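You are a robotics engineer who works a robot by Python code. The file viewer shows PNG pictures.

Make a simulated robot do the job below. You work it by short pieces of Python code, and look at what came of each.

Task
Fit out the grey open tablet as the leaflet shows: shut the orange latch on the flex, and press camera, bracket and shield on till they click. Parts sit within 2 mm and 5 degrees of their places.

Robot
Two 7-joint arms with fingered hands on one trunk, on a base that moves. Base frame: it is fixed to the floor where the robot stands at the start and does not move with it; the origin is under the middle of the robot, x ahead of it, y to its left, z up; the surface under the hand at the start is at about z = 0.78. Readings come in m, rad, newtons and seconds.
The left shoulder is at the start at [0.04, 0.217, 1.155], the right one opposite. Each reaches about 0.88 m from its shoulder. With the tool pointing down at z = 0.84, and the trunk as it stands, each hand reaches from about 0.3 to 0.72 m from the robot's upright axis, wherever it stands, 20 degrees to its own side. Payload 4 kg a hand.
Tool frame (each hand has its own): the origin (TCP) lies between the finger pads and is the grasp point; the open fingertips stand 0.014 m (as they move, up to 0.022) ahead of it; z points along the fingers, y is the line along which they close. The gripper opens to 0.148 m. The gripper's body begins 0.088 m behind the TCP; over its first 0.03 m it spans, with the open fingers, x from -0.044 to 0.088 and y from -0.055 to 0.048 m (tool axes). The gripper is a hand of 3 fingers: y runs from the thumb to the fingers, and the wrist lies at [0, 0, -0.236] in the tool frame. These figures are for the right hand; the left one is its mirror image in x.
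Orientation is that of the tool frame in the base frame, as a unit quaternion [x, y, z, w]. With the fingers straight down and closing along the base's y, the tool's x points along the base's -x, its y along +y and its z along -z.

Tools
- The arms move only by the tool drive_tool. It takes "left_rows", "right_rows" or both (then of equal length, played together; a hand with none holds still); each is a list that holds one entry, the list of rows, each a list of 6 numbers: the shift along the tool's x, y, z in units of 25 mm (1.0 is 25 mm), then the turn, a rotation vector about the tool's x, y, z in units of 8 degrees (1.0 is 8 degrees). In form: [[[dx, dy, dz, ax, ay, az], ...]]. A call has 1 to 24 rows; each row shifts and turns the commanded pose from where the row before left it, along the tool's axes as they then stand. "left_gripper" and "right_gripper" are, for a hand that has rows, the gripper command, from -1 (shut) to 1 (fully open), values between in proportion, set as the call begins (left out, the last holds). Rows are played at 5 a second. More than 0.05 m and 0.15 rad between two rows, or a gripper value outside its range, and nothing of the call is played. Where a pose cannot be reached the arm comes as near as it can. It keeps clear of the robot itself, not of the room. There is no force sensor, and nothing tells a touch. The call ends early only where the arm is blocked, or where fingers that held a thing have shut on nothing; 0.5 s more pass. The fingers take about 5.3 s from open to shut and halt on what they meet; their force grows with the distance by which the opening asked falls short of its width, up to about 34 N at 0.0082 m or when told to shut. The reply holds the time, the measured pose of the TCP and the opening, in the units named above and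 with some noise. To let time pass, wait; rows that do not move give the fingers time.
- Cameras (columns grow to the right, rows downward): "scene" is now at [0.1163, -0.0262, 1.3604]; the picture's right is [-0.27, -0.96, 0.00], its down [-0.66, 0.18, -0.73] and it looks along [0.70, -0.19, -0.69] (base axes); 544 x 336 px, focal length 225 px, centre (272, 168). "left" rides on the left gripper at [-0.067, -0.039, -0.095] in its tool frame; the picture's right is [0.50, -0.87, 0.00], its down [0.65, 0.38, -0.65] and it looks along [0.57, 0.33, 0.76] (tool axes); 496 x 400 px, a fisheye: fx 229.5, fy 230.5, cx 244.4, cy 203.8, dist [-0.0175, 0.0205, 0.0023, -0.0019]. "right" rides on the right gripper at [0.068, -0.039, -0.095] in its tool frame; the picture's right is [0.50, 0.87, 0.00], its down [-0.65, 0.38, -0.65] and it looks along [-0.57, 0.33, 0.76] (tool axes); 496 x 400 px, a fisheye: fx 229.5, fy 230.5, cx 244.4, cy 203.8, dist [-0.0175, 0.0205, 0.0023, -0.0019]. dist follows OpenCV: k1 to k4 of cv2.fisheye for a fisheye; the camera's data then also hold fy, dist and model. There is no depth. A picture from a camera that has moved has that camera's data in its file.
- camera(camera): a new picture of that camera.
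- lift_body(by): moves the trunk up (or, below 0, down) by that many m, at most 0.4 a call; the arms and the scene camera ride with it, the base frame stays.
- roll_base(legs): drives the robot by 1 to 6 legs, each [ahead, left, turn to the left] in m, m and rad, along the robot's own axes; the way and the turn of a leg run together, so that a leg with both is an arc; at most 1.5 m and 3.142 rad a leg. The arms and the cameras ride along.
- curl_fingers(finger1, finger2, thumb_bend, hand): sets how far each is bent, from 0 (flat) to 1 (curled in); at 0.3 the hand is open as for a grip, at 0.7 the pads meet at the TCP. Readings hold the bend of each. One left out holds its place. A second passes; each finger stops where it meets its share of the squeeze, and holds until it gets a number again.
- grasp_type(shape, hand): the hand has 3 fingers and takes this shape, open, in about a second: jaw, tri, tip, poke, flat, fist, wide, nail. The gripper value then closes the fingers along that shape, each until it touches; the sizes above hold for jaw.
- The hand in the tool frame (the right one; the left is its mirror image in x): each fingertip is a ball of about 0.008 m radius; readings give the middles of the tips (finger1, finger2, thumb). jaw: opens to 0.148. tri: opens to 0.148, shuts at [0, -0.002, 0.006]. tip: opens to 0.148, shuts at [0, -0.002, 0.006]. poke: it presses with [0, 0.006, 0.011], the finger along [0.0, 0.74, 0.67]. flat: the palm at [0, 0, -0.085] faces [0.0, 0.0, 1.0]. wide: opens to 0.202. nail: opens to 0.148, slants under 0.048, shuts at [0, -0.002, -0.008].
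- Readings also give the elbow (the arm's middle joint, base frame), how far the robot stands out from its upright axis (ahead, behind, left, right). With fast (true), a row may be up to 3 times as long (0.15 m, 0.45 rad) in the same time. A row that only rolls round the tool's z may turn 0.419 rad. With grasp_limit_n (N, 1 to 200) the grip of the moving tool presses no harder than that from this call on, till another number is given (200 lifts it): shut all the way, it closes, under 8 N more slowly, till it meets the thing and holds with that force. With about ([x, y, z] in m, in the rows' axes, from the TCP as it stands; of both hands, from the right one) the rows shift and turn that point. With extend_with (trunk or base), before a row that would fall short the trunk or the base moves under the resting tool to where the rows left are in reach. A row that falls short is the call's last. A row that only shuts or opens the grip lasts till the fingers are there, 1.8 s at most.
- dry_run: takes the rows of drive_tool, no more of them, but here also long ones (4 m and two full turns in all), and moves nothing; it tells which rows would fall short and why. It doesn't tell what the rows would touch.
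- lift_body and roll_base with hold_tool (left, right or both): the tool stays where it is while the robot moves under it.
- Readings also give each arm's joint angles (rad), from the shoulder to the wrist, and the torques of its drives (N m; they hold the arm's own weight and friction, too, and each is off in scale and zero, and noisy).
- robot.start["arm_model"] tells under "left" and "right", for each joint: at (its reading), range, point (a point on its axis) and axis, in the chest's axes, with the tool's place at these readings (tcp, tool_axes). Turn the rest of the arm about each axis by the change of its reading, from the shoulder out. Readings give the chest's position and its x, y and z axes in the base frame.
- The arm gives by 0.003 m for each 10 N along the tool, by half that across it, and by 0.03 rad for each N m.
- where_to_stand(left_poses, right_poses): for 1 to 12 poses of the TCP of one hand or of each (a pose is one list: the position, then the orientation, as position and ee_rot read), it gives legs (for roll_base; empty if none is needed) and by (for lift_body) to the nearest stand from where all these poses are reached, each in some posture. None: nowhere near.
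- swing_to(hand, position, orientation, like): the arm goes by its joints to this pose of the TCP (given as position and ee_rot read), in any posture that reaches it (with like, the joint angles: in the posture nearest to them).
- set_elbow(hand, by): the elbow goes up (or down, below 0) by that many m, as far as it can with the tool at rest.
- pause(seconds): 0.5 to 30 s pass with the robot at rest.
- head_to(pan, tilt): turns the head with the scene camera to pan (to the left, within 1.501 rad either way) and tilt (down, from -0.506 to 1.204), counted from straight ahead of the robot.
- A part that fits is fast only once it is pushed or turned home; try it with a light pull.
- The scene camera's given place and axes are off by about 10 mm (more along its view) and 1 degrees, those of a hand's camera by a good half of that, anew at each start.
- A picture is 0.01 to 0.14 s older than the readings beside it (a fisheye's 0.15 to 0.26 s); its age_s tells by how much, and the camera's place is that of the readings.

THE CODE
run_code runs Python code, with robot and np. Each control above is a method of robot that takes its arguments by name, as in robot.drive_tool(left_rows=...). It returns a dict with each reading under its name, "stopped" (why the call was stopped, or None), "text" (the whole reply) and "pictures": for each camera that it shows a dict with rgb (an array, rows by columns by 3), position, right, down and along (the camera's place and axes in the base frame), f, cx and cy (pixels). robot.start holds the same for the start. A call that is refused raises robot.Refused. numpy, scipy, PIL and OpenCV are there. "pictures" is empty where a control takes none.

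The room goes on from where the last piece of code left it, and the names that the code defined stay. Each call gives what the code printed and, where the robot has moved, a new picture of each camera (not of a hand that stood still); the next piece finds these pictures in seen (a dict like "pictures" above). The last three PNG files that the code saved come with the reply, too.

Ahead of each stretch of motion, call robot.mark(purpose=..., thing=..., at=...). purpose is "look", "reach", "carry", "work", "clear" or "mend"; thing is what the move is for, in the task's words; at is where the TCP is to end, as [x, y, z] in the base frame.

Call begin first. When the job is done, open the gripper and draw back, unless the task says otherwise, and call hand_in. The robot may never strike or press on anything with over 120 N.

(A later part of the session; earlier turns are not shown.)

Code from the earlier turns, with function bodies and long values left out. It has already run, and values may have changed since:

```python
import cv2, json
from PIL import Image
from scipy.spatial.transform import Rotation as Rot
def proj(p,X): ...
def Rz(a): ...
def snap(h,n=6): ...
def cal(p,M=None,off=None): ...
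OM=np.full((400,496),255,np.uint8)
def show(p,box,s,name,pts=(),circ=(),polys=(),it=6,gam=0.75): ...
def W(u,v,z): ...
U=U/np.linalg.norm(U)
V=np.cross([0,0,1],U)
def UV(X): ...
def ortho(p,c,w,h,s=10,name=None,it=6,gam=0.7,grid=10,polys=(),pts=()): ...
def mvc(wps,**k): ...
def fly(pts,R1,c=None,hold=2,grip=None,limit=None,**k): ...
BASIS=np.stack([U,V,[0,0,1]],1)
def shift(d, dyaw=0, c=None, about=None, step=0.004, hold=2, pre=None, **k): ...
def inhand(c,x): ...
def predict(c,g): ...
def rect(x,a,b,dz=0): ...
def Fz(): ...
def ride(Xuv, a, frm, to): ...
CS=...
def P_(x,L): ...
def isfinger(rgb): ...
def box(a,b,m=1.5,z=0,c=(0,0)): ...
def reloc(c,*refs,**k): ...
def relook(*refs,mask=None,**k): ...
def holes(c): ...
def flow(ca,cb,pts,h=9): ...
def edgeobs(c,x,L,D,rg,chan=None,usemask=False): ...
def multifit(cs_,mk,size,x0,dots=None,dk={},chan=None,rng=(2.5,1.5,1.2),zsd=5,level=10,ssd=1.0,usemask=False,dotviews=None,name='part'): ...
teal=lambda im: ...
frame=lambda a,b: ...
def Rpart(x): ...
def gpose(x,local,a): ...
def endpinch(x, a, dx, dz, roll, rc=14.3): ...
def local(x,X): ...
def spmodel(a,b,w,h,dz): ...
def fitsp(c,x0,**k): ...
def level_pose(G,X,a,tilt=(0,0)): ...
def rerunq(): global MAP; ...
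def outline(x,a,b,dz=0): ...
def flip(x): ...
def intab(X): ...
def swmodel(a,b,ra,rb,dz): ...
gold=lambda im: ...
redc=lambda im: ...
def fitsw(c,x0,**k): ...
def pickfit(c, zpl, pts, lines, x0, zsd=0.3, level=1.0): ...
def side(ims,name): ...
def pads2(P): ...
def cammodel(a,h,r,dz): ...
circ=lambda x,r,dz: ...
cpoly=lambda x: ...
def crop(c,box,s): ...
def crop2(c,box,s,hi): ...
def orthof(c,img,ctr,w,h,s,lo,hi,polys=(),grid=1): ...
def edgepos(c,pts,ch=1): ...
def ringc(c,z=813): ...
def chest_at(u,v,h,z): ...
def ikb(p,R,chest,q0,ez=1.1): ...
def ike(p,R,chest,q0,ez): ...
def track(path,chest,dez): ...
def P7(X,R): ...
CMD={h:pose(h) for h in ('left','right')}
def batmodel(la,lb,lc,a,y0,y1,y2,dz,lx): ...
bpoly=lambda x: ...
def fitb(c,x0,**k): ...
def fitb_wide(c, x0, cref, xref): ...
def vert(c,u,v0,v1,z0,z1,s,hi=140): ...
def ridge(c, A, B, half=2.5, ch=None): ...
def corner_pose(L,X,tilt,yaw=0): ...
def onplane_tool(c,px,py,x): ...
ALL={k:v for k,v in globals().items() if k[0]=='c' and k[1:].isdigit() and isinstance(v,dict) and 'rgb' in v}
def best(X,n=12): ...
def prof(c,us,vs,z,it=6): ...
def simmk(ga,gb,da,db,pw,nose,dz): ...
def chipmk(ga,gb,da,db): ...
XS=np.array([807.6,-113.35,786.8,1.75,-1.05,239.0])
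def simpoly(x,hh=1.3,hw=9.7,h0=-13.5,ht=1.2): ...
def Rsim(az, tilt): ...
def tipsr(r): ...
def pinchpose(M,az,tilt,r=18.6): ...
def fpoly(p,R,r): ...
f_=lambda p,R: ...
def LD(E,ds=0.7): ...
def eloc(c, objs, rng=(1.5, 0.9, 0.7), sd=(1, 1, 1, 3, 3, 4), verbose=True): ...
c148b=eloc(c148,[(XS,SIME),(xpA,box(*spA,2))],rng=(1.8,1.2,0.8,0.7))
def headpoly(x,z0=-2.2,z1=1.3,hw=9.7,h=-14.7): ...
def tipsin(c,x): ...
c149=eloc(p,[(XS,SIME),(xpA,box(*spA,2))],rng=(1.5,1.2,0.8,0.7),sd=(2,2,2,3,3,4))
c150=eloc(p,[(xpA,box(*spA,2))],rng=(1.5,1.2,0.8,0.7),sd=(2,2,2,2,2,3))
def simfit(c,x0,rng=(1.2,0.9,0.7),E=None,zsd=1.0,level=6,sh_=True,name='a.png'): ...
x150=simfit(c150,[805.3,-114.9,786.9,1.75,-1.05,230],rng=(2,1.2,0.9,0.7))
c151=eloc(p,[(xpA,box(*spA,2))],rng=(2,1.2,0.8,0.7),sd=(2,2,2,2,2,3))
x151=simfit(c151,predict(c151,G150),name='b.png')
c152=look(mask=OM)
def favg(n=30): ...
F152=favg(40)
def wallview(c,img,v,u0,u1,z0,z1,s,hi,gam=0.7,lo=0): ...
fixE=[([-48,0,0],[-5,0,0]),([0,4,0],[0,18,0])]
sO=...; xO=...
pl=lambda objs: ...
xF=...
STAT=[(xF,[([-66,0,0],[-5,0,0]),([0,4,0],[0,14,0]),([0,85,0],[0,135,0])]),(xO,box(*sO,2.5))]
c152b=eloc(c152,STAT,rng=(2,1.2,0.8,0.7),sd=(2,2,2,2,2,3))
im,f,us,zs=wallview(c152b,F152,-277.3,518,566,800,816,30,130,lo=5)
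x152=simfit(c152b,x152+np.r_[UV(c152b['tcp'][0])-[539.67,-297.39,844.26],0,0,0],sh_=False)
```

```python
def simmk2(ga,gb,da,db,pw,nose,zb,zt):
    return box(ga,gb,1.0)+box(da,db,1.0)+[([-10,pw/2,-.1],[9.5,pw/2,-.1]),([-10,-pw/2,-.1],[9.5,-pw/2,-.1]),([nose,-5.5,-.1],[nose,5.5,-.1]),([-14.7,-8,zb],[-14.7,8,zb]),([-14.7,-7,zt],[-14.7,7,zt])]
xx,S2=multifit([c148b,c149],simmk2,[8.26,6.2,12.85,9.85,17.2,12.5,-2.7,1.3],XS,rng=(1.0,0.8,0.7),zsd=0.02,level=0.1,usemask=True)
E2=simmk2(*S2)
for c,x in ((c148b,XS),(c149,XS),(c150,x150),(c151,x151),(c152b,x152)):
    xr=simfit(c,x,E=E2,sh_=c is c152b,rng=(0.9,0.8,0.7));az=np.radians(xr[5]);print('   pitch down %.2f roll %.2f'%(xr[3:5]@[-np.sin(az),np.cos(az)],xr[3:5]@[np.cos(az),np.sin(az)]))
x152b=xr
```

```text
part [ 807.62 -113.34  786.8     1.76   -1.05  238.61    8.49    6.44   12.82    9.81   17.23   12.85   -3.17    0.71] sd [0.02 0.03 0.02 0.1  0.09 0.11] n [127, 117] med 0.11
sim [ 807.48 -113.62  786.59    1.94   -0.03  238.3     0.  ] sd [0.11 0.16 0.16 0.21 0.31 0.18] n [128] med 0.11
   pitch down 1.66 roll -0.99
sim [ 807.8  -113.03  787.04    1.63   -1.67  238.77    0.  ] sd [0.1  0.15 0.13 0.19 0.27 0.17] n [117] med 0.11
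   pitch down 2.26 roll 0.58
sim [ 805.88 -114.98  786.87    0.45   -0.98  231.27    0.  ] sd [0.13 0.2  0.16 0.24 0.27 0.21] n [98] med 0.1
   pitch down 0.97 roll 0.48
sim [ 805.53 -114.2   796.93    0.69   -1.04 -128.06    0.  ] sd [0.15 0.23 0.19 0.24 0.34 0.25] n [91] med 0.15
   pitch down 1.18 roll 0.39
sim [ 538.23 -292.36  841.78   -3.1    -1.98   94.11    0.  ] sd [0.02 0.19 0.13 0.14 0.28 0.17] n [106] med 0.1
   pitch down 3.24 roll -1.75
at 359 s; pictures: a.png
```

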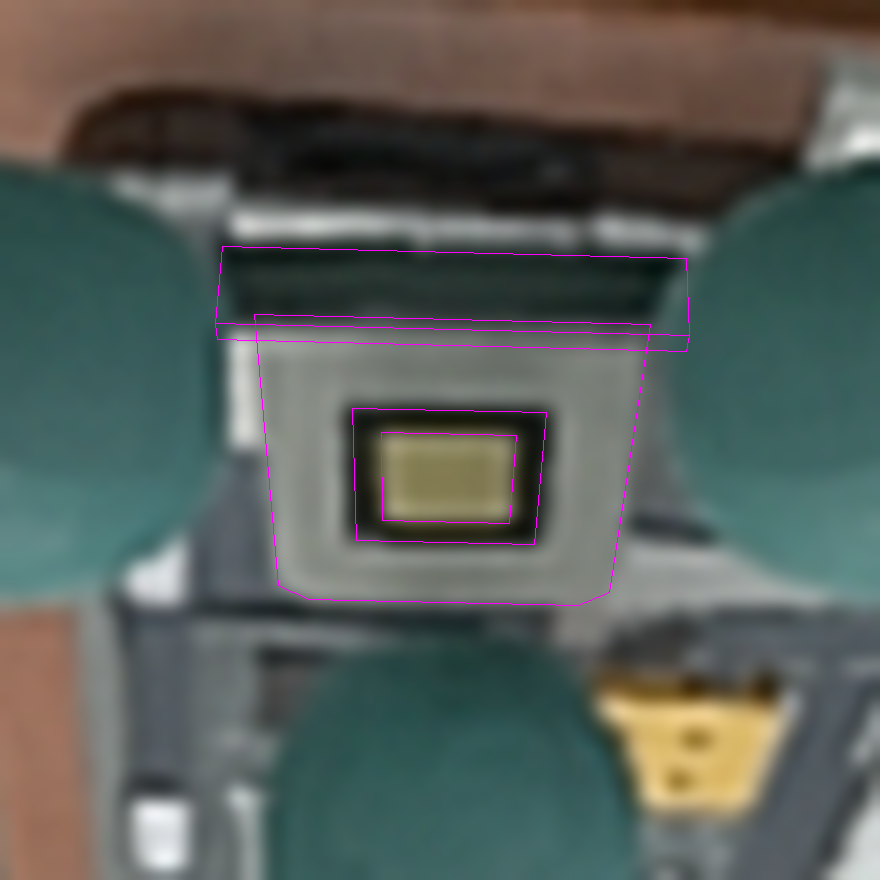

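```python
ALL['c152']=c152b
x152=np.array([538.23,-292.45,841.85,-2.9,-2.2,94.4]);G152=inhand(c152b,x152)
pt,Rg=level_pose(G152,(540.2,-294.0,810.1),89.9)
pt=UV(pt) if np.abs(pt).max()<10 else np.array(pt);print(pt,UV(Rg[:,2]))
fly([tuple(pt)],Rg,c=c152b,vmax=0.01,hold=2)
def grab(tcp=None):
    p=snap('right',16);p['mask']=OM;p['read']=p['tcp'];p['tcp']=(CMD['right'][0].copy() if tcp is None else tcp,p['tcp'][1]);return cal(p)
c153=grab()
show(c153,(150,110,360,260),6,'a.png',polys=pl(STAT)+[[W(*X) for X in [(530,-277.3,812.7),(551.2,-277.3,812.7),(551.2,-277.3,807.6),(530,-277.3,807.6)]]]+[[W(*X) for X in q_] for q_ in simpoly(predict(c153,G152))]);
```

```text
[ 540.21 -297.33  810.64] [ -12.69  353.83 -935.22]
t 360.5 uvz [ 539.99 -297.76  810.3 ] err [-0.22 -0.43 -0.34] deg [ 0.11 -0.12 -0.3 ] open 0.0199 q [1.428, 2.218, -2.555, 1.344, -0.728, 0.88, -0.469] tau [-9.96, 2.69, 4.04, -0.72, 0.25, 0.23, -0.02]
at 361 s; pictures: scene, right, a.png
```

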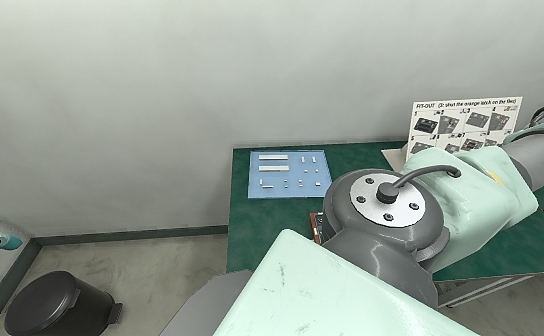

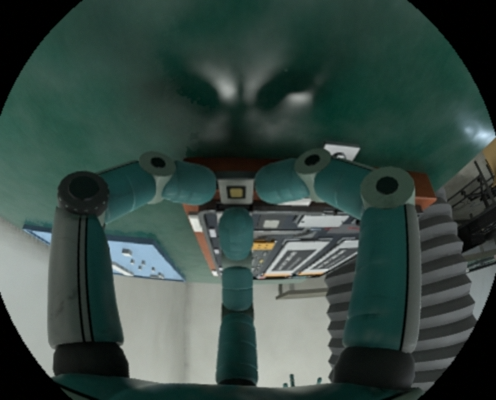

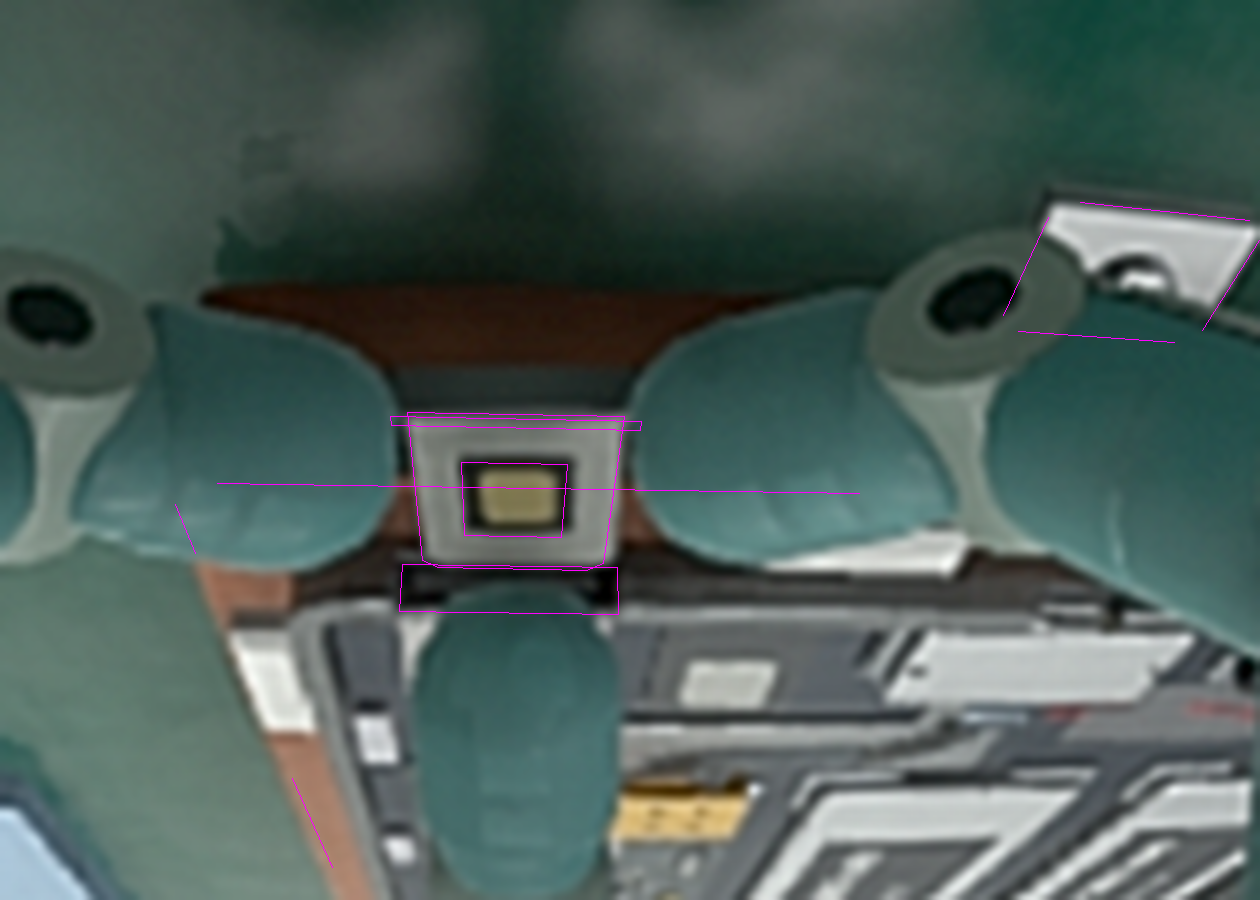

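```python
F153=favg(40)
ST3=[(xF,[([0,16,0],[0,23,0]),([0,55,0],[0,135,0]),([-188,0,0],[-165,0,0])]),(xO,[([-9.5,-10.31,0],[9.5,-10.31,0]),([-12.05,-8,0],[-12.05,2,0])])]
c153b=eloc(c153,ST3,rng=(2.2,1.2,0.8,0.7),sd=(2,2,2,2,2,3))
x153=simfit(c153b,predict(c153b,G152),E=E2,rng=(1.0,0.8,0.7),name='b.png')
wallp=[[W(*X) for X in [(530,-277.3,812.7),(551.2,-277.3,812.7),(551.2,-277.3,807.6),(530,-277.3,807.6)]],[W(552,-278.7,812.7),W(556,-278.7,812.7)],[W(529,-278.7,812.7),W(490,-278.7,812.7)]]
show(c153b,(170,130,450,290),5,'a.png',polys=pl(ST3)+wallp);
im,f,us,zs=wallview(c153b,F153,-277.3,505,566,800,818,24,150,lo=5);Image.fromarray(im).save('c.png')
print(np.round(predict(c153b,G152),2),'nose',P_(x153,[12.6,0,0]),tipsin(c153b,x153))
```

```text
eloc corr [0.02 0.27 0.03] [-2.95  5.58  8.06] sd [0.1  0.11 0.12] TCP [ 540.01 -297.49  810.33] med px [0.2, 0.1]
sim [ 539.64 -295.21  810.19   -2.59    1.18   91.79    0.  ] sd [0.02 0.24 0.14 0.16 0.38 0.22] n [84] med 0.13
[ 539.98 -294.17  809.78   -0.06    0.2    90.06] nose [[ 539.2368 -282.6294  809.63  ]] [[-14.8, 17.1, 2.9], [5.2, -0.1, 14.7], [-13.7, -16.7, 4.6]]
at 361 s; pictures: b.png, a.png, c.png
```

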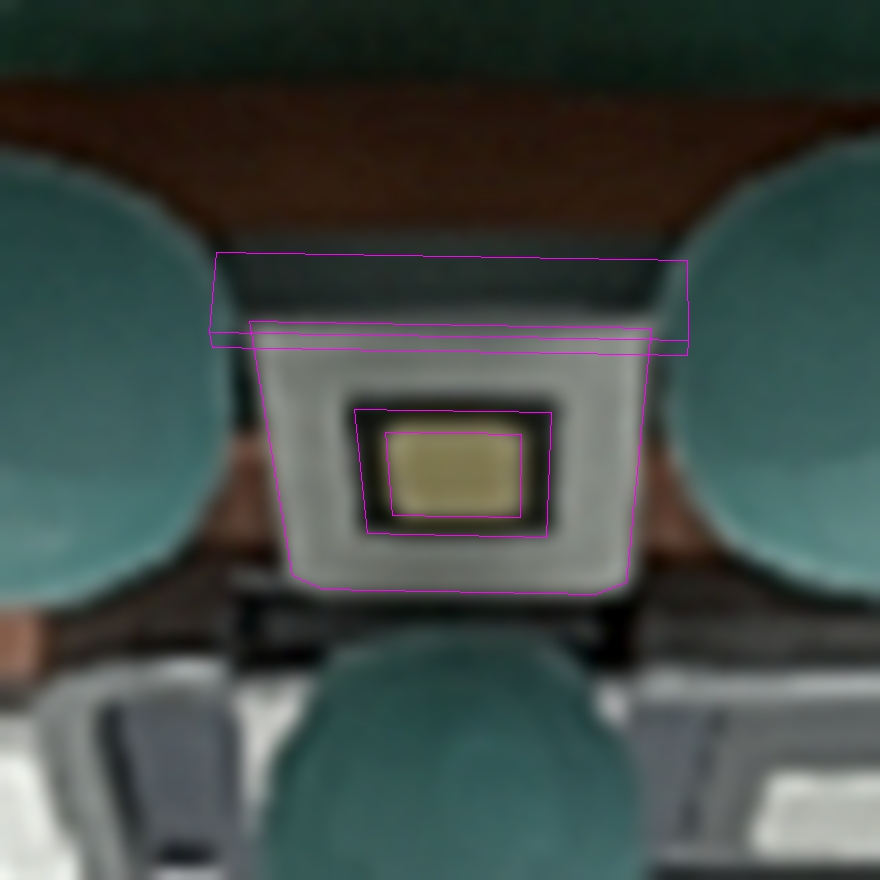

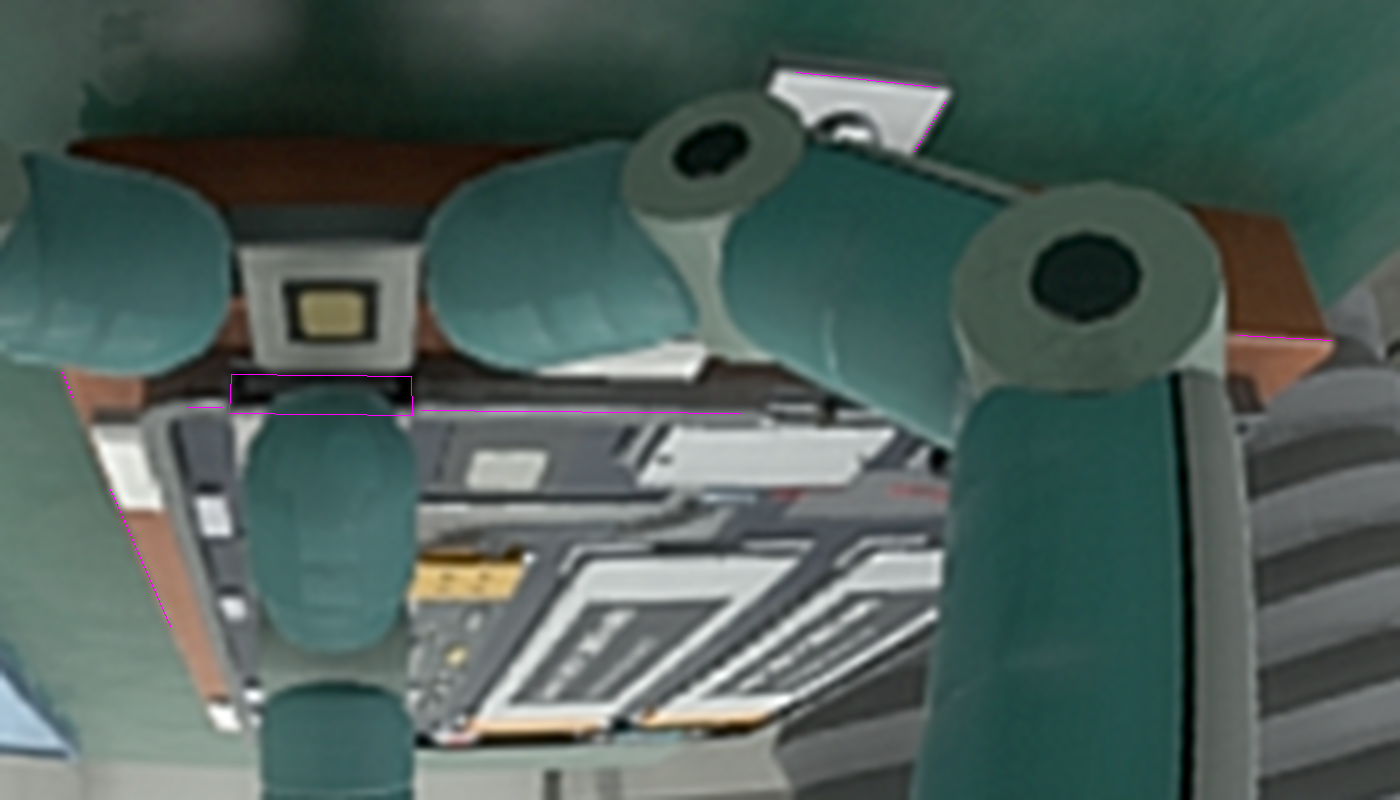

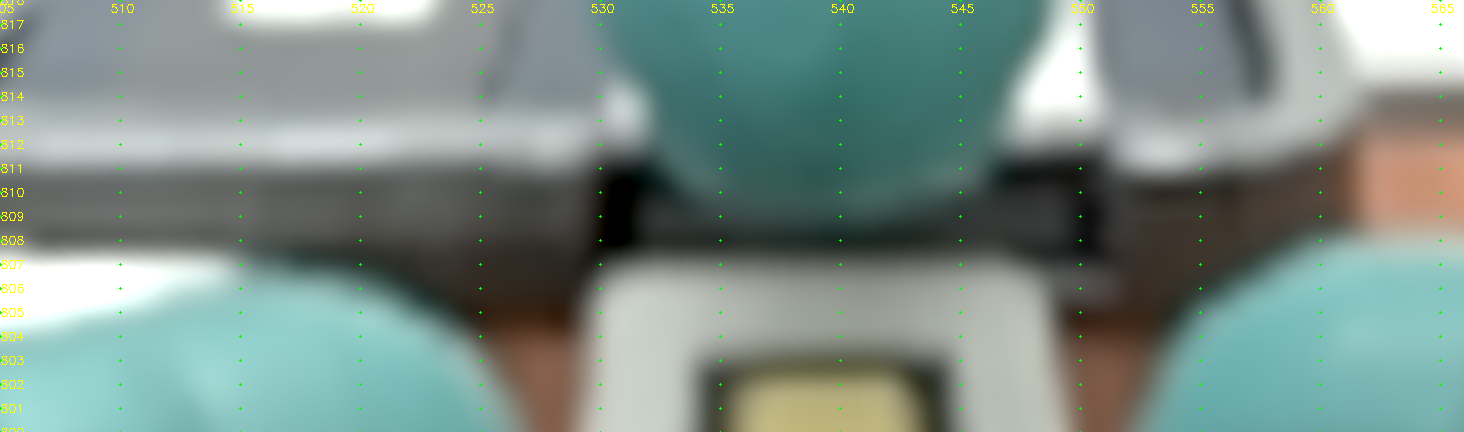

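```python
print(np.round(c153['tips']*1e3,1).tolist())
def edgez(c,v,z,u0,u1,rg=1.5,chan=None):
    # apparent height of an edge along u at given v
    L,D=LD([([u0,v,z],[u1,v,z])],0.4);x=np.zeros(6);ok,E,n=edgeobs(c,x,L,D,rg,chan)
    p0=proj(c,L@BASIS.T*1e-3);p1=proj(c,(L+[0,0,1])@BASIS.T*1e-3);d=(np.sum((E-p0)*n,1)/np.sum((p1-p0)*n,1))[ok]
    return round(z+float(np.median(d)),2) if ok.any() else None,int(ok.sum())
for nm,c in (('152',c152b),('153',c153b)):
    cp=UV(c['position']);print(nm,cp,'tan',(cp[2]-812)/(-278-cp[1]))
    print(' wall top',edgez(c,-278.7,812.4,523,529),edgez(c,-278.7,812.4,552,556),edgez(c,-278.7,812.4,500,520) if nm=='153' else '')
    print(' fixture top',edgez(c,-287.06,804.2,529,530.2),edgez(c,-287.06,804.2,549.5,551))
    print(' tablet foot',edgez(c,-278.7,805.5,524,529),edgez(c,-278.7,805.5,549.5,553))
    print(' fixture bottom',edgez(c,-287.06,779.5,520,560,2.5))
side([show(c153b,(195,150,275,230),11,None,polys=[[W(520,-287.06,804.42),W(560,-287.06,804.42)],[W(520,-287.06,780),W(560,-287.06,780)]]+wallp),crop2(dict(rgb=F153),(195,150,275,230),11,170)],'a.png')
```

```text
[[17.4, 10.2, -7.8], [-11.1, 6.1, -10.5], [-0.3, -18.7, -8.5]]
152 [ 544.02 -391.77  908.07] tan 0.8444229586006862
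 wall top (813.08, 15) (813.24, 10) 
 fixture top (803.84, 3) (804.65, 3)
 tablet foot (805.95, 12) (806.21, 8)
 fixture bottom (780.98, 83)
153 [ 540.64 -396.97  870.72] tan 0.4935698075144996
 wall top (812.02, 15) (811.64, 10) (811.88, 50)
 fixture top (803.91, 2) (804.65, 1)
 tablet foot (804.76, 10) (804.7, 4)
 fixture bottom (None, 0)
at 361 s; pictures: a.png
```

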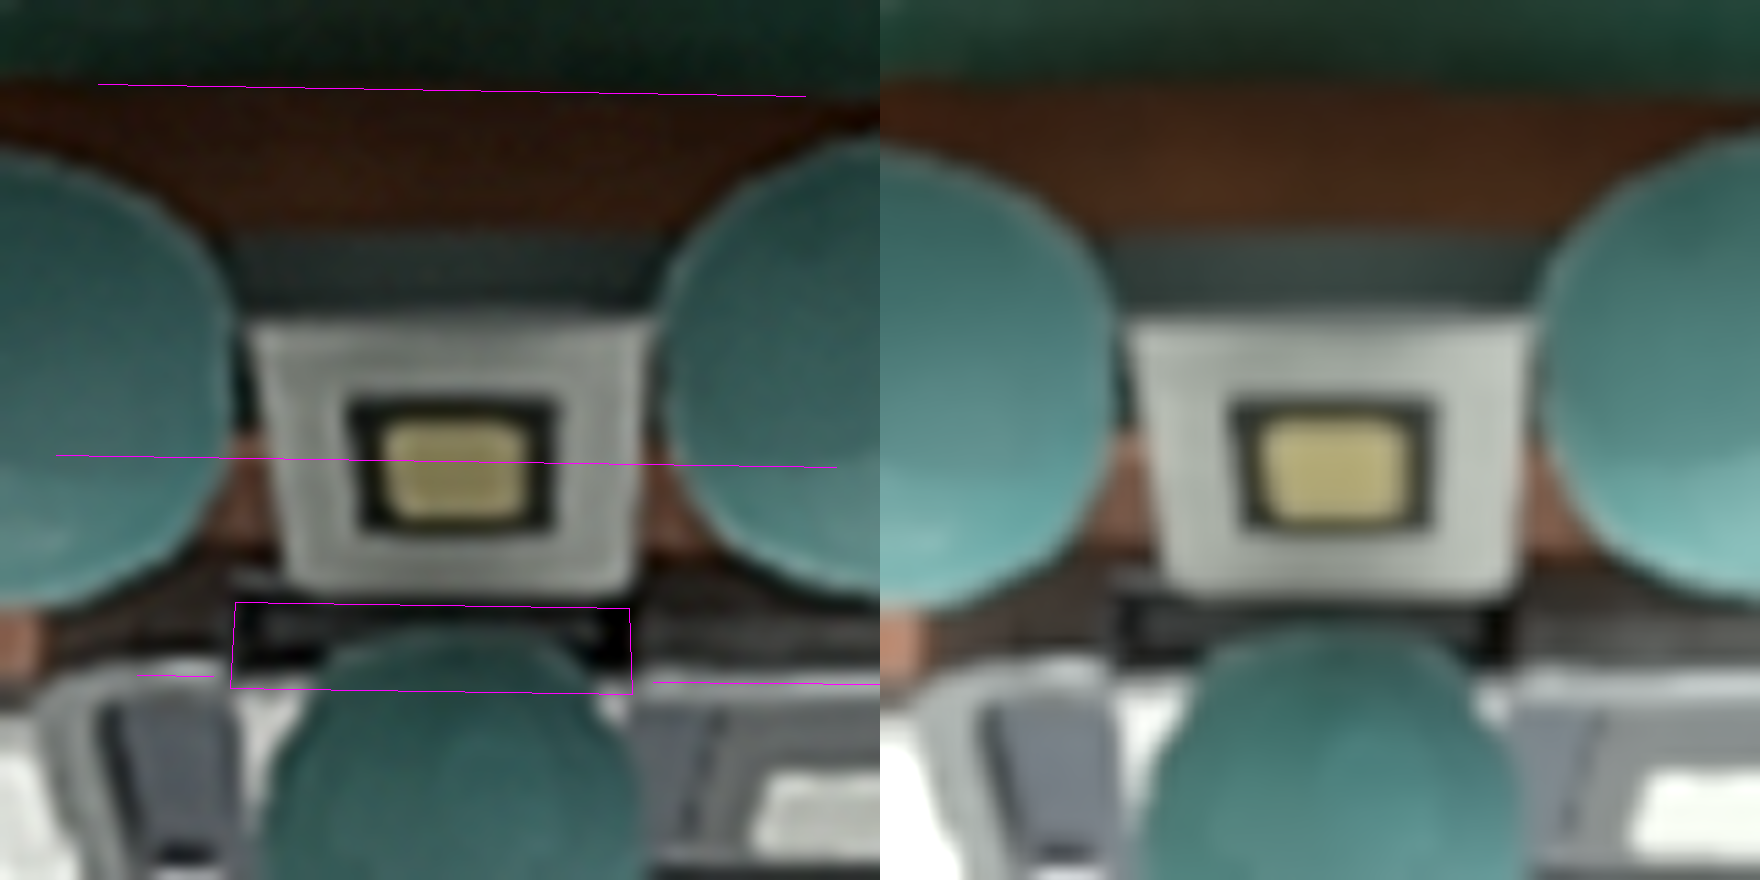

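```python
c153f=dict(c153b);c153f['rgb']=F153
def rpt(c,x):
    az=np.radians(x[5]);p,R=c['tcp'];B=np.array([[-0.866,0.5,0],[0.5,0.866,0],[0,0,-1]])
    k=[np.round(B@R.T@(W(*X)-p)*1e3,2).tolist() for X in P_(x,[[-14.4,-10,0.9],[-14.4,10,0.9],[12.7,0,-0.1]])]
    print('   pitch down %.2f roll %.2f'%(x[3:5]@[-np.sin(az),np.cos(az)],x[3:5]@[np.cos(az),np.sin(az)]),'tool(fwd,lat,up): thumb corner',k[0],'f1 corner',k[1],'nose',k[2],'nose uvz',np.round(P_(x,[12.7,0,-0.1])[0],2))
def simfit2(c,x0,**k):
    x,_=multifit([c],lambda d:E2,[0],x0,rng=(1.0,0.8,0.7),zsd=k.get('zsd',1.0),level=6,usemask=False,name='sim');rpt(c,x);return x
for c,x in ((c150,[805.88,-114.98,786.87,.45,-.98,231.27]),(c151,x151),(c152b,x152b)): simfit2(c,np.array(x))
x153=simfit2(c153f,np.array([539.64,-295.2,809.85,-1,0,91.8]))
show(c153b,(195,150,275,230),11,'a.png',polys=pl([(x153,E2)]));
im,f,us,zs=wallview(c153b,F153,-277.3,526,556,803,815,50,80,lo=5);Image.fromarray(im).save('b.png')
for a,b in ((547.3,548.5),(549.5,550.5),(531.6,532.4),(536,544)):
    pr=f[:,(us>a)&(us<b)].mean((1,2));print(a,[(round(float(z),1),int(v)) for z,v in zip(zs[100:500:15],pr[100:500:15])])
pr=f[(zs>808.7)&(zs<809.6)].mean((0,2));print([(round(float(u),1),int(v)) for u,v in zip(us[::15],pr[::15]) if u<534 or u>546])
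```

```text
sim [ 806.02 -114.78  787.03    0.5    -1.22  231.32    0.  ] sd [0.12 0.19 0.15 0.24 0.26 0.19] n [104] med 0.11
   pitch down 1.15 roll 0.64 tool(fwd,lat,up): thumb corner [-10.64, -9.08, 4.5] f1 corner [-7.96, 10.73, 3.97] nose [15.94, -2.84, -4.97] nose uvz [ 798.09 -124.7   786.67]
sim [ 805.9  -113.68  797.35    0.95   -1.43 -127.61    0.  ] sd [0.13 0.19 0.16 0.21 0.3  0.2 ] n [105] med 0.18
   pitch down 1.62 roll 0.56 tool(fwd,lat,up): thumb corner [-10.99, -9.32, 4.6] f1 corner [-8.68, 10.54, 4.14] nose [15.4, -2.54, -5.06] nose uvz [ 798.16 -123.73  796.89]
sim [ 538.23 -292.2   841.69   -2.89   -1.91   94.2     0.  ] sd [0.02 0.17 0.12 0.12 0.27 0.16] n [119] med 0.1
   pitch down 3.02 roll -1.69 tool(fwd,lat,up): thumb corner [-10.53, -9.42, 4.11] f1 corner [-9.52, 10.55, 3.92] nose [14.94, -0.8, -6.49] nose uvz [ 537.31 -279.55  840.92]
sim [ 539.67 -295.25  809.91   -0.5     0.75   92.45    0.  ] sd [0.01 0.18 0.11 0.13 0.41 0.15] n [112] med 0.11
   pitch down 0.47 roll 0.77 tool(fwd,lat,up): thumb corner [-11.24, -9.7, 4.74] f1 corner [-11.03, 10.3, 4.95] nose [13.77, 0.16, -5.86] nose uvz [ 539.13 -282.56  809.7 ]
547.3 [(813.0, 110), (812.7, 100), (812.4, 86), (812.1, 70), (811.8, 51), (811.5, 33), (811.2, 18), (810.9, 11), (810.6, 8), (810.3, 11), (810.0, 15), (809.7, 18), (809.4, 20), (809.1, 21), (808.8, 21), (808.5, 21), (808.2, 19), (807.9, 17), (807.6, 17), (807.3, 23), (807.0, 34), (806.7, 49), (806.4, 62), (806.1, 72), (805.8, 80), (805.5, 85), (805.2, 89)]
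549.5 [(813.0, 110), (812.7, 95), (812.4, 77), (812.1, 60), (811.8, 41), (811.5, 26), (811.2, 15), (810.9, 11), (810.6, 10), (810.3, 11), (810.0, 11), (809.7, 10), (809.4, 10), (809.1, 10), (808.8, 10), (808.5, 10), (808.2, 9), (807.9, 8), (807.6, 9), (807.3, 13), (807.0, 20), (806.7, 28), (806.4, 32), (806.1, 33), (805.8, 31), (805.5, 26), (805.2, 20)]
531.6 [(813.0, 67), (812.7, 63), (812.4, 58), (812.1, 49), (811.8, 40), (811.5, 29), (811.2, 20), (810.9, 13), (810.6, 9), (810.3, 7), (810.0, 8), (809.7, 10), (809.4, 13), (809.1, 15), (808.8, 16), (808.5, 14), (808.2, 13), (807.9, 14), (807.6, 21), (807.3, 34), (807.0, 52), (806.7, 69), (806.4, 85), (806.1, 97), (805.8, 105), (805.5, 108), (805.2, 109)]
536 [(813.0, 37), (812.7, 36), (812.4, 36), (812.1, 35), (811.8, 34), (811.5, 34), (811.2, 33), (810.9, 33), (810.6, 33), (810.3, 33), (810.0, 33), (809.7, 32), (809.4, 29), (809.1, 26), (808.8, 22), (808.5, 18), (808.2, 15), (807.9, 15), (807.6, 20), (807.3, 29), (807.0, 41), (806.7, 53), (806.4, 63), (806.1, 70), (805.8, 74), (805.5, 77), (805.2, 78)]
[(526.0, 27), (526.3, 26), (526.6, 26), (526.9, 25), (527.2, 25), (527.5, 26), (527.8, 27), (528.1, 28), (528.4, 28), (528.7, 27), (529.0, 25), (529.3, 21), (529.6, 15), (529.9, 10), (530.2, 5), (530.5, 2), (530.8, 2), (531.1, 3), (531.4, 6), (531.7, 10), (532.0, 15), (532.3, 17), (532.6, 19), (532.9, 19), (533.2, 19), (533.5, 20), (533.8, 21), (546.1, 20), (546.4, 20), (546.7, 20), (547.0, 20), (547.3, 20), (547.6, 20), (547.9, 20), (548.2, 21), (548.5, 21), (548.8, 21), (549.1, 19), (549.4, 16), (549.7, 12), (550.0, 9), (550.3, 8), (550.6, 9), (550.9, 12), (551.2, 17), (551.5, 20), (551.8, 22), (552.1, 22), (552.4, 21), (552.7, 20), (553.0, 20), (553.3, 20), (553.6, 20), (553.9, 20), (554.2, 20), (554.5, 20), (554.8, 20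), (555.1, 20), (555.4, 20), (555.7, 19)]
at 361 s; pictures: a.png, b.png
```

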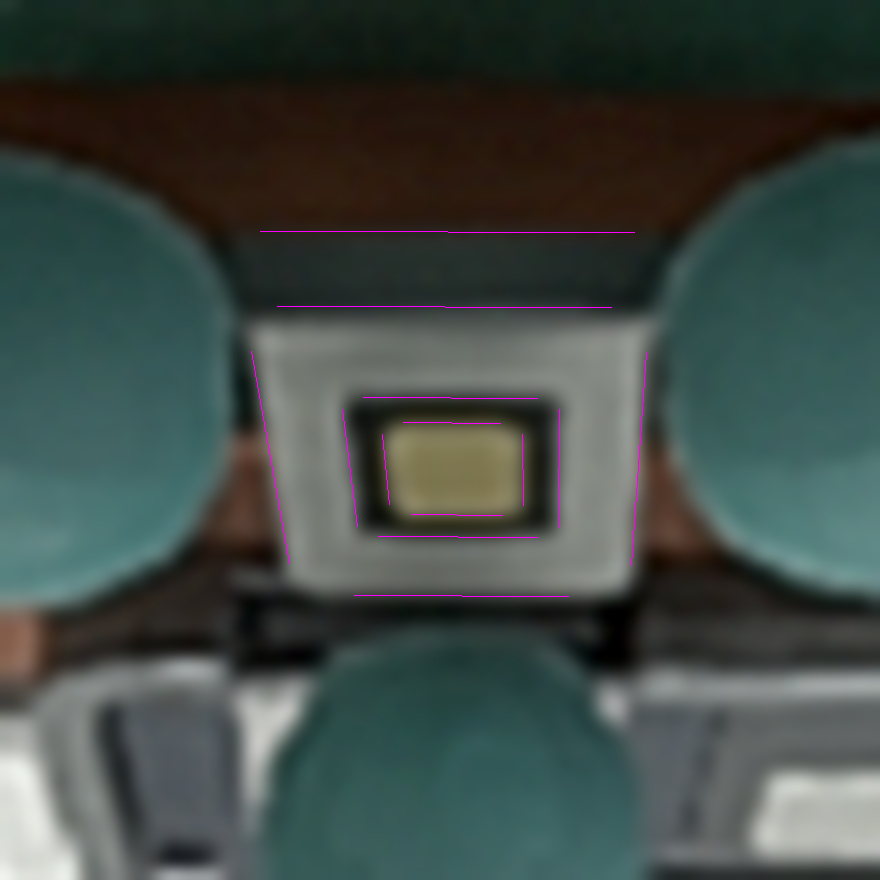

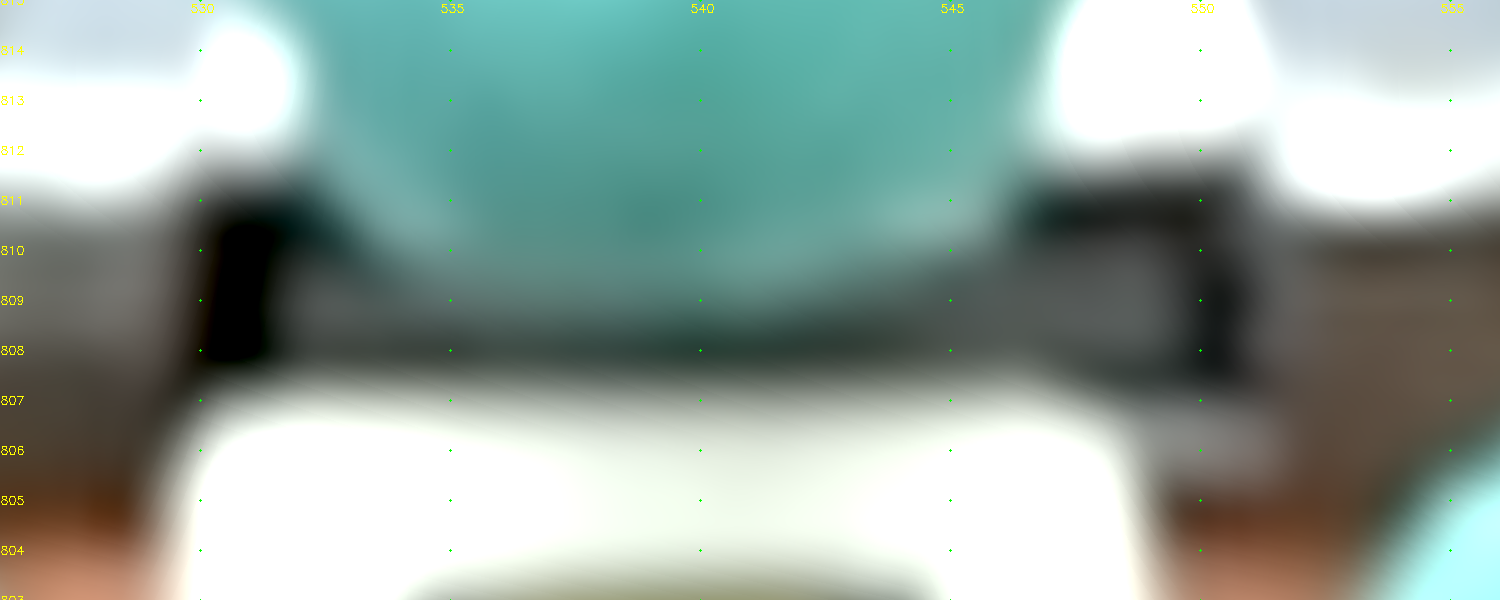

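```python
ALL['c153']=c153b;G153=inhand(c153b,x153)
robot.mark(purpose='work',thing='SIM tray',at=[float(v) for v in W(541,-280,810.4)])
CMD['right']=(c153b['tcp'][0].copy(),c153b['tcp'][1].copy())
p0,R0=CMD['right'];a=W(539.13,-282.4,809.6);Q=Rz(-3.0)
p1=a+Q@(p0-a)+W(1.4,2.0,0);p2=p1+W(0,2.0,0)
mvc([(p1,Q@R0),(p2,Q@R0)],hold=1)
def grab2(prev,objs,rng=(2.0,1.2,0.8,0.7)):
    p=snap('right',2);p['rgb']=np.clip(favg(24)+.5,0,255).astype(np.uint8);p['mask']=OM
    Rr=Rot.from_rotvec(prev['e'][3:]).as_matrix()@p['tcp'][1] if 'e' in prev else p['tcp'][1]
    p['rd']=p['tcp'];p['read']=(CMD['right'][0].copy(),Rot.from_rotvec(c153b['e'][3:]).as_matrix()@p['tcp'][1]);p['tcp']=p['read']
    return eloc(cal(p),objs,rng=rng,sd=(1,1,1,2,2,3))
def slotview(c,x,name='b.png',hi=110):
    im,f,us,zs=wallview(c,c['rgb'],-277.3,524,558,801,815,44,hi,lo=5);Image.fromarray(im).save(name)
    print(' wall top',edgez(c,-278.7,812,523,529),edgez(c,-278.7,812,552,556),edgez(c,-278.7,812,500,520))
    return f,us,zs
c154=grab2(c153b,ST3);ALL['c154']=c154
x154=simfit2(c154,predict(c154,G153));print(np.round(c154['tips']*1e3,1).tolist())
show(c154,(195,150,275,230),11,'a.png',polys=pl([(x154,E2)]));
f,us,zs=slotview(c154,x154)
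```

```text
t 361.7 uvz [ 539.48 -293.99  811.1 ] err [-1.13 -0.47  0.77] deg [ 0.17 -0.23 -0.26] open 0.0199 q [1.414, 2.225, -2.548, 1.374, -0.707, 0.841, -0.415] tau [-10.05, 2.0, 3.89, -0.37, 0.22, 0.23, -0.02]
eloc corr [ 0.09 -0.73 -0.66] [-0.32  4.42 -3.18] sd [0.11 0.11 0.13] TCP [ 540.71 -294.25  809.67] med px [0.11, 0.09]
sim [ 540.49 -291.96  809.21   -0.7     1.22   89.39    0.  ] sd [0.02 0.2  0.12 0.12 0.4  0.16] n [110] med 0.1
   pitch down 0.71 roll 1.21 tool(fwd,lat,up): thumb corner [-11.23, -9.68, 4.73] f1 corner [-10.98, 10.31, 4.97] nose [13.76, 0.14, -5.96] nose uvz [ 540.62 -279.26  808.95]
[[17.4, 10.2, -7.8], [-11.1, 6.1, -10.5], [-0.3, -18.7, -8.5]]
 wall top (812.69, 15) (811.5, 10) (812.19, 50)
at 362 s; pictures: scene, right, a.png, b.png
```

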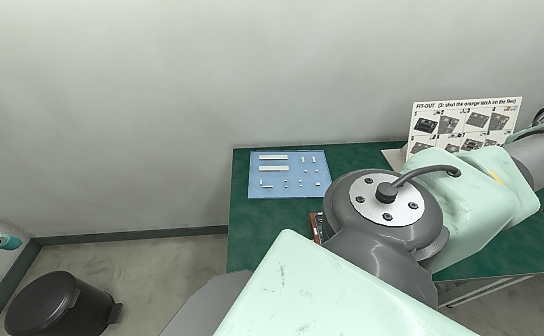

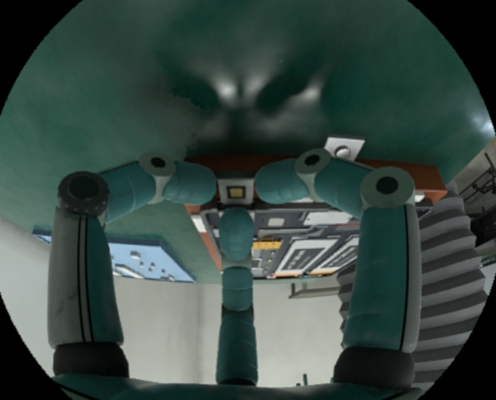

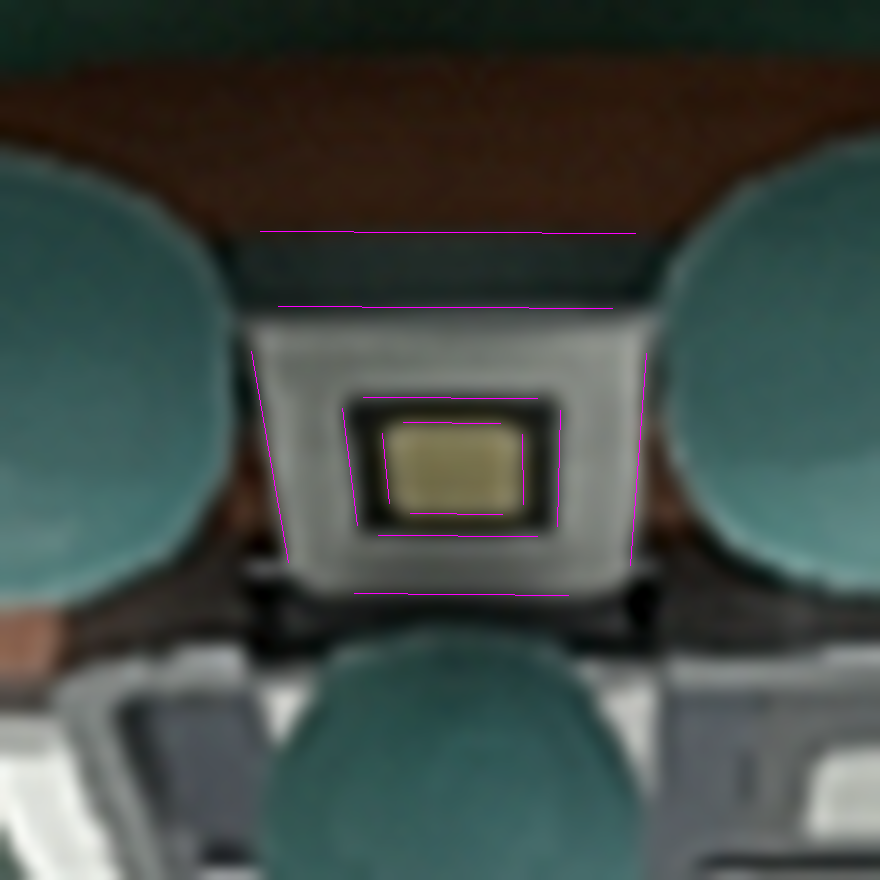

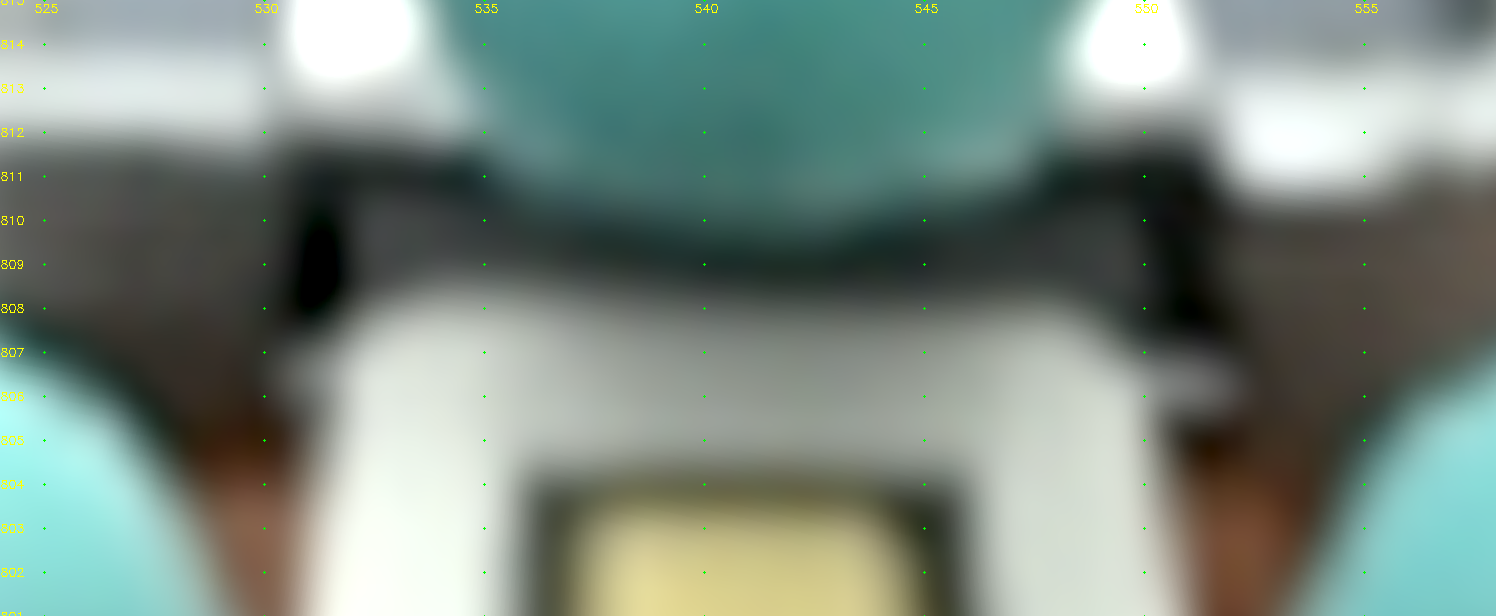

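```python
G154=inhand(c154,x154)
shift((0.15,1.0,1.0),dyaw=(0,-0.5,0.4),c=c154,about=(540.6,-279.3,809),hold=2)
c155=grab2(c154,ST3);ALL['c155']=c155
x155=simfit2(c155,predict(c155,G154));print(np.round(c155['tips']*1e3,1).tolist())
side([crop2(c,(205,185,270,225),9,150) for c in (c153f,c154,c155)],'a.png')
f,us,zs=slotview(c155,x155)
def slotprof(f,us,zs,rs=((548.3,549.3),(550,551.5),(532.2,533.2),(536,544))):
    for a,b in rs:
        pr=f[:,(us>a)&(us<b)].mean((1,2));print(a,' '.join('%.1f:%d'%(z-800,v) for z,v in zip(zs[88:440:11],pr[88:440:11])))
slotprof(f,us,zs)
```

```text
t 362.3 uvz [ 540.65 -294.79  812.3 ] err [-0.31 -1.55  1.63] deg [ 0.13 -0.5  -0.13] open 0.0199 q [1.412, 2.229, -2.545, 1.379, -0.71, 0.838, -0.422] tau [-10.02, 2.87, 4.05, -0.65, 0.18, 0.16, -0.06]
eloc corr [ 0.23 -0.55  0.16] [ 0.12  5.97 -7.16] sd [0.12 0.11 0.15] TCP [ 541.19 -293.8   810.83] med px [0.1, 0.1]
sim [ 540.94 -291.29  810.25   -0.49    0.57   89.75    0.  ] sd [0.02 0.2  0.12 0.12 0.41 0.16] n [112] med 0.11
   pitch down 0.49 roll 0.57 tool(fwd,lat,up): thumb corner [-11.06, -9.68, 4.53] f1 corner [-10.86, 10.32, 4.67] nose [13.96, 0.16, -6.1] nose uvz [ 541.   -278.59  810.04]
[[17.4, 10.2, -7.8], [-11.1, 6.1, -10.5], [-0.3, -18.7, -8.5]]
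 wall top (812.57, 15) (812.06, 10) (812.45, 50)
548.3 13.0:88 12.7:77 12.5:62 12.2:46 12.0:29 11.7:17 11.5:9 11.2:7 11.0:8 10.7:12 10.5:15 10.2:18 10.0:23 9.7:29 9.5:36 9.2:45 9.0:54 8.7:62 8.5:69 8.2:74 8.0:77 7.7:80 7.5:82 7.2:84 7.0:85 6.7:86 6.5:87 6.2:88 6.0:88 5.7:88 5.5:88 5.2:88
550 13.0:85 12.7:75 12.5:61 12.2:47 12.0:33 11.7:21 11.5:12 11.2:7 11.0:4 10.7:3 10.5:3 10.2:3 10.0:3 9.7:4 9.5:4 9.2:4 9.0:5 8.7:7 8.5:11 8.2:15 8.0:19 7.7:23 7.5:28 7.2:33 7.0:37 6.7:42 6.5:45 6.2:48 6.0:50 5.7:51 5.5:52 5.2:52
532.2 13.0:74 12.7:60 12.5:46 12.2:31 12.0:19 11.7:12 11.5:9 11.2:11 11.0:14 10.7:18 10.5:20 10.2:22 10.0:25 9.7:29 9.5:36 9.2:45 9.0:55 8.7:64 8.5:72 8.2:79 8.0:83 7.7:87 7.5:90 7.2:91 7.0:92 6.7:93 6.5:95 6.2:96 6.0:98 5.7:99 5.5:100 5.2:101
536 13.0:35 12.7:35 12.5:34 12.2:33 12.0:30 11.7:26 11.5:22 11.2:19 11.0:16 10.7:16 10.5:17 10.2:20 10.0:25 9.7:32 9.5:40 9.2:47 9.0:54 8.7:59 8.5:62 8.2:64 8.0:65 7.7:65 7.5:66 7.2:68 7.0:70 6.7:70 6.5:68 6.2:63 6.0:56 5.7:47 5.5:39 5.2:35
at 362 s; pictures: scene, a.png, b.png
```

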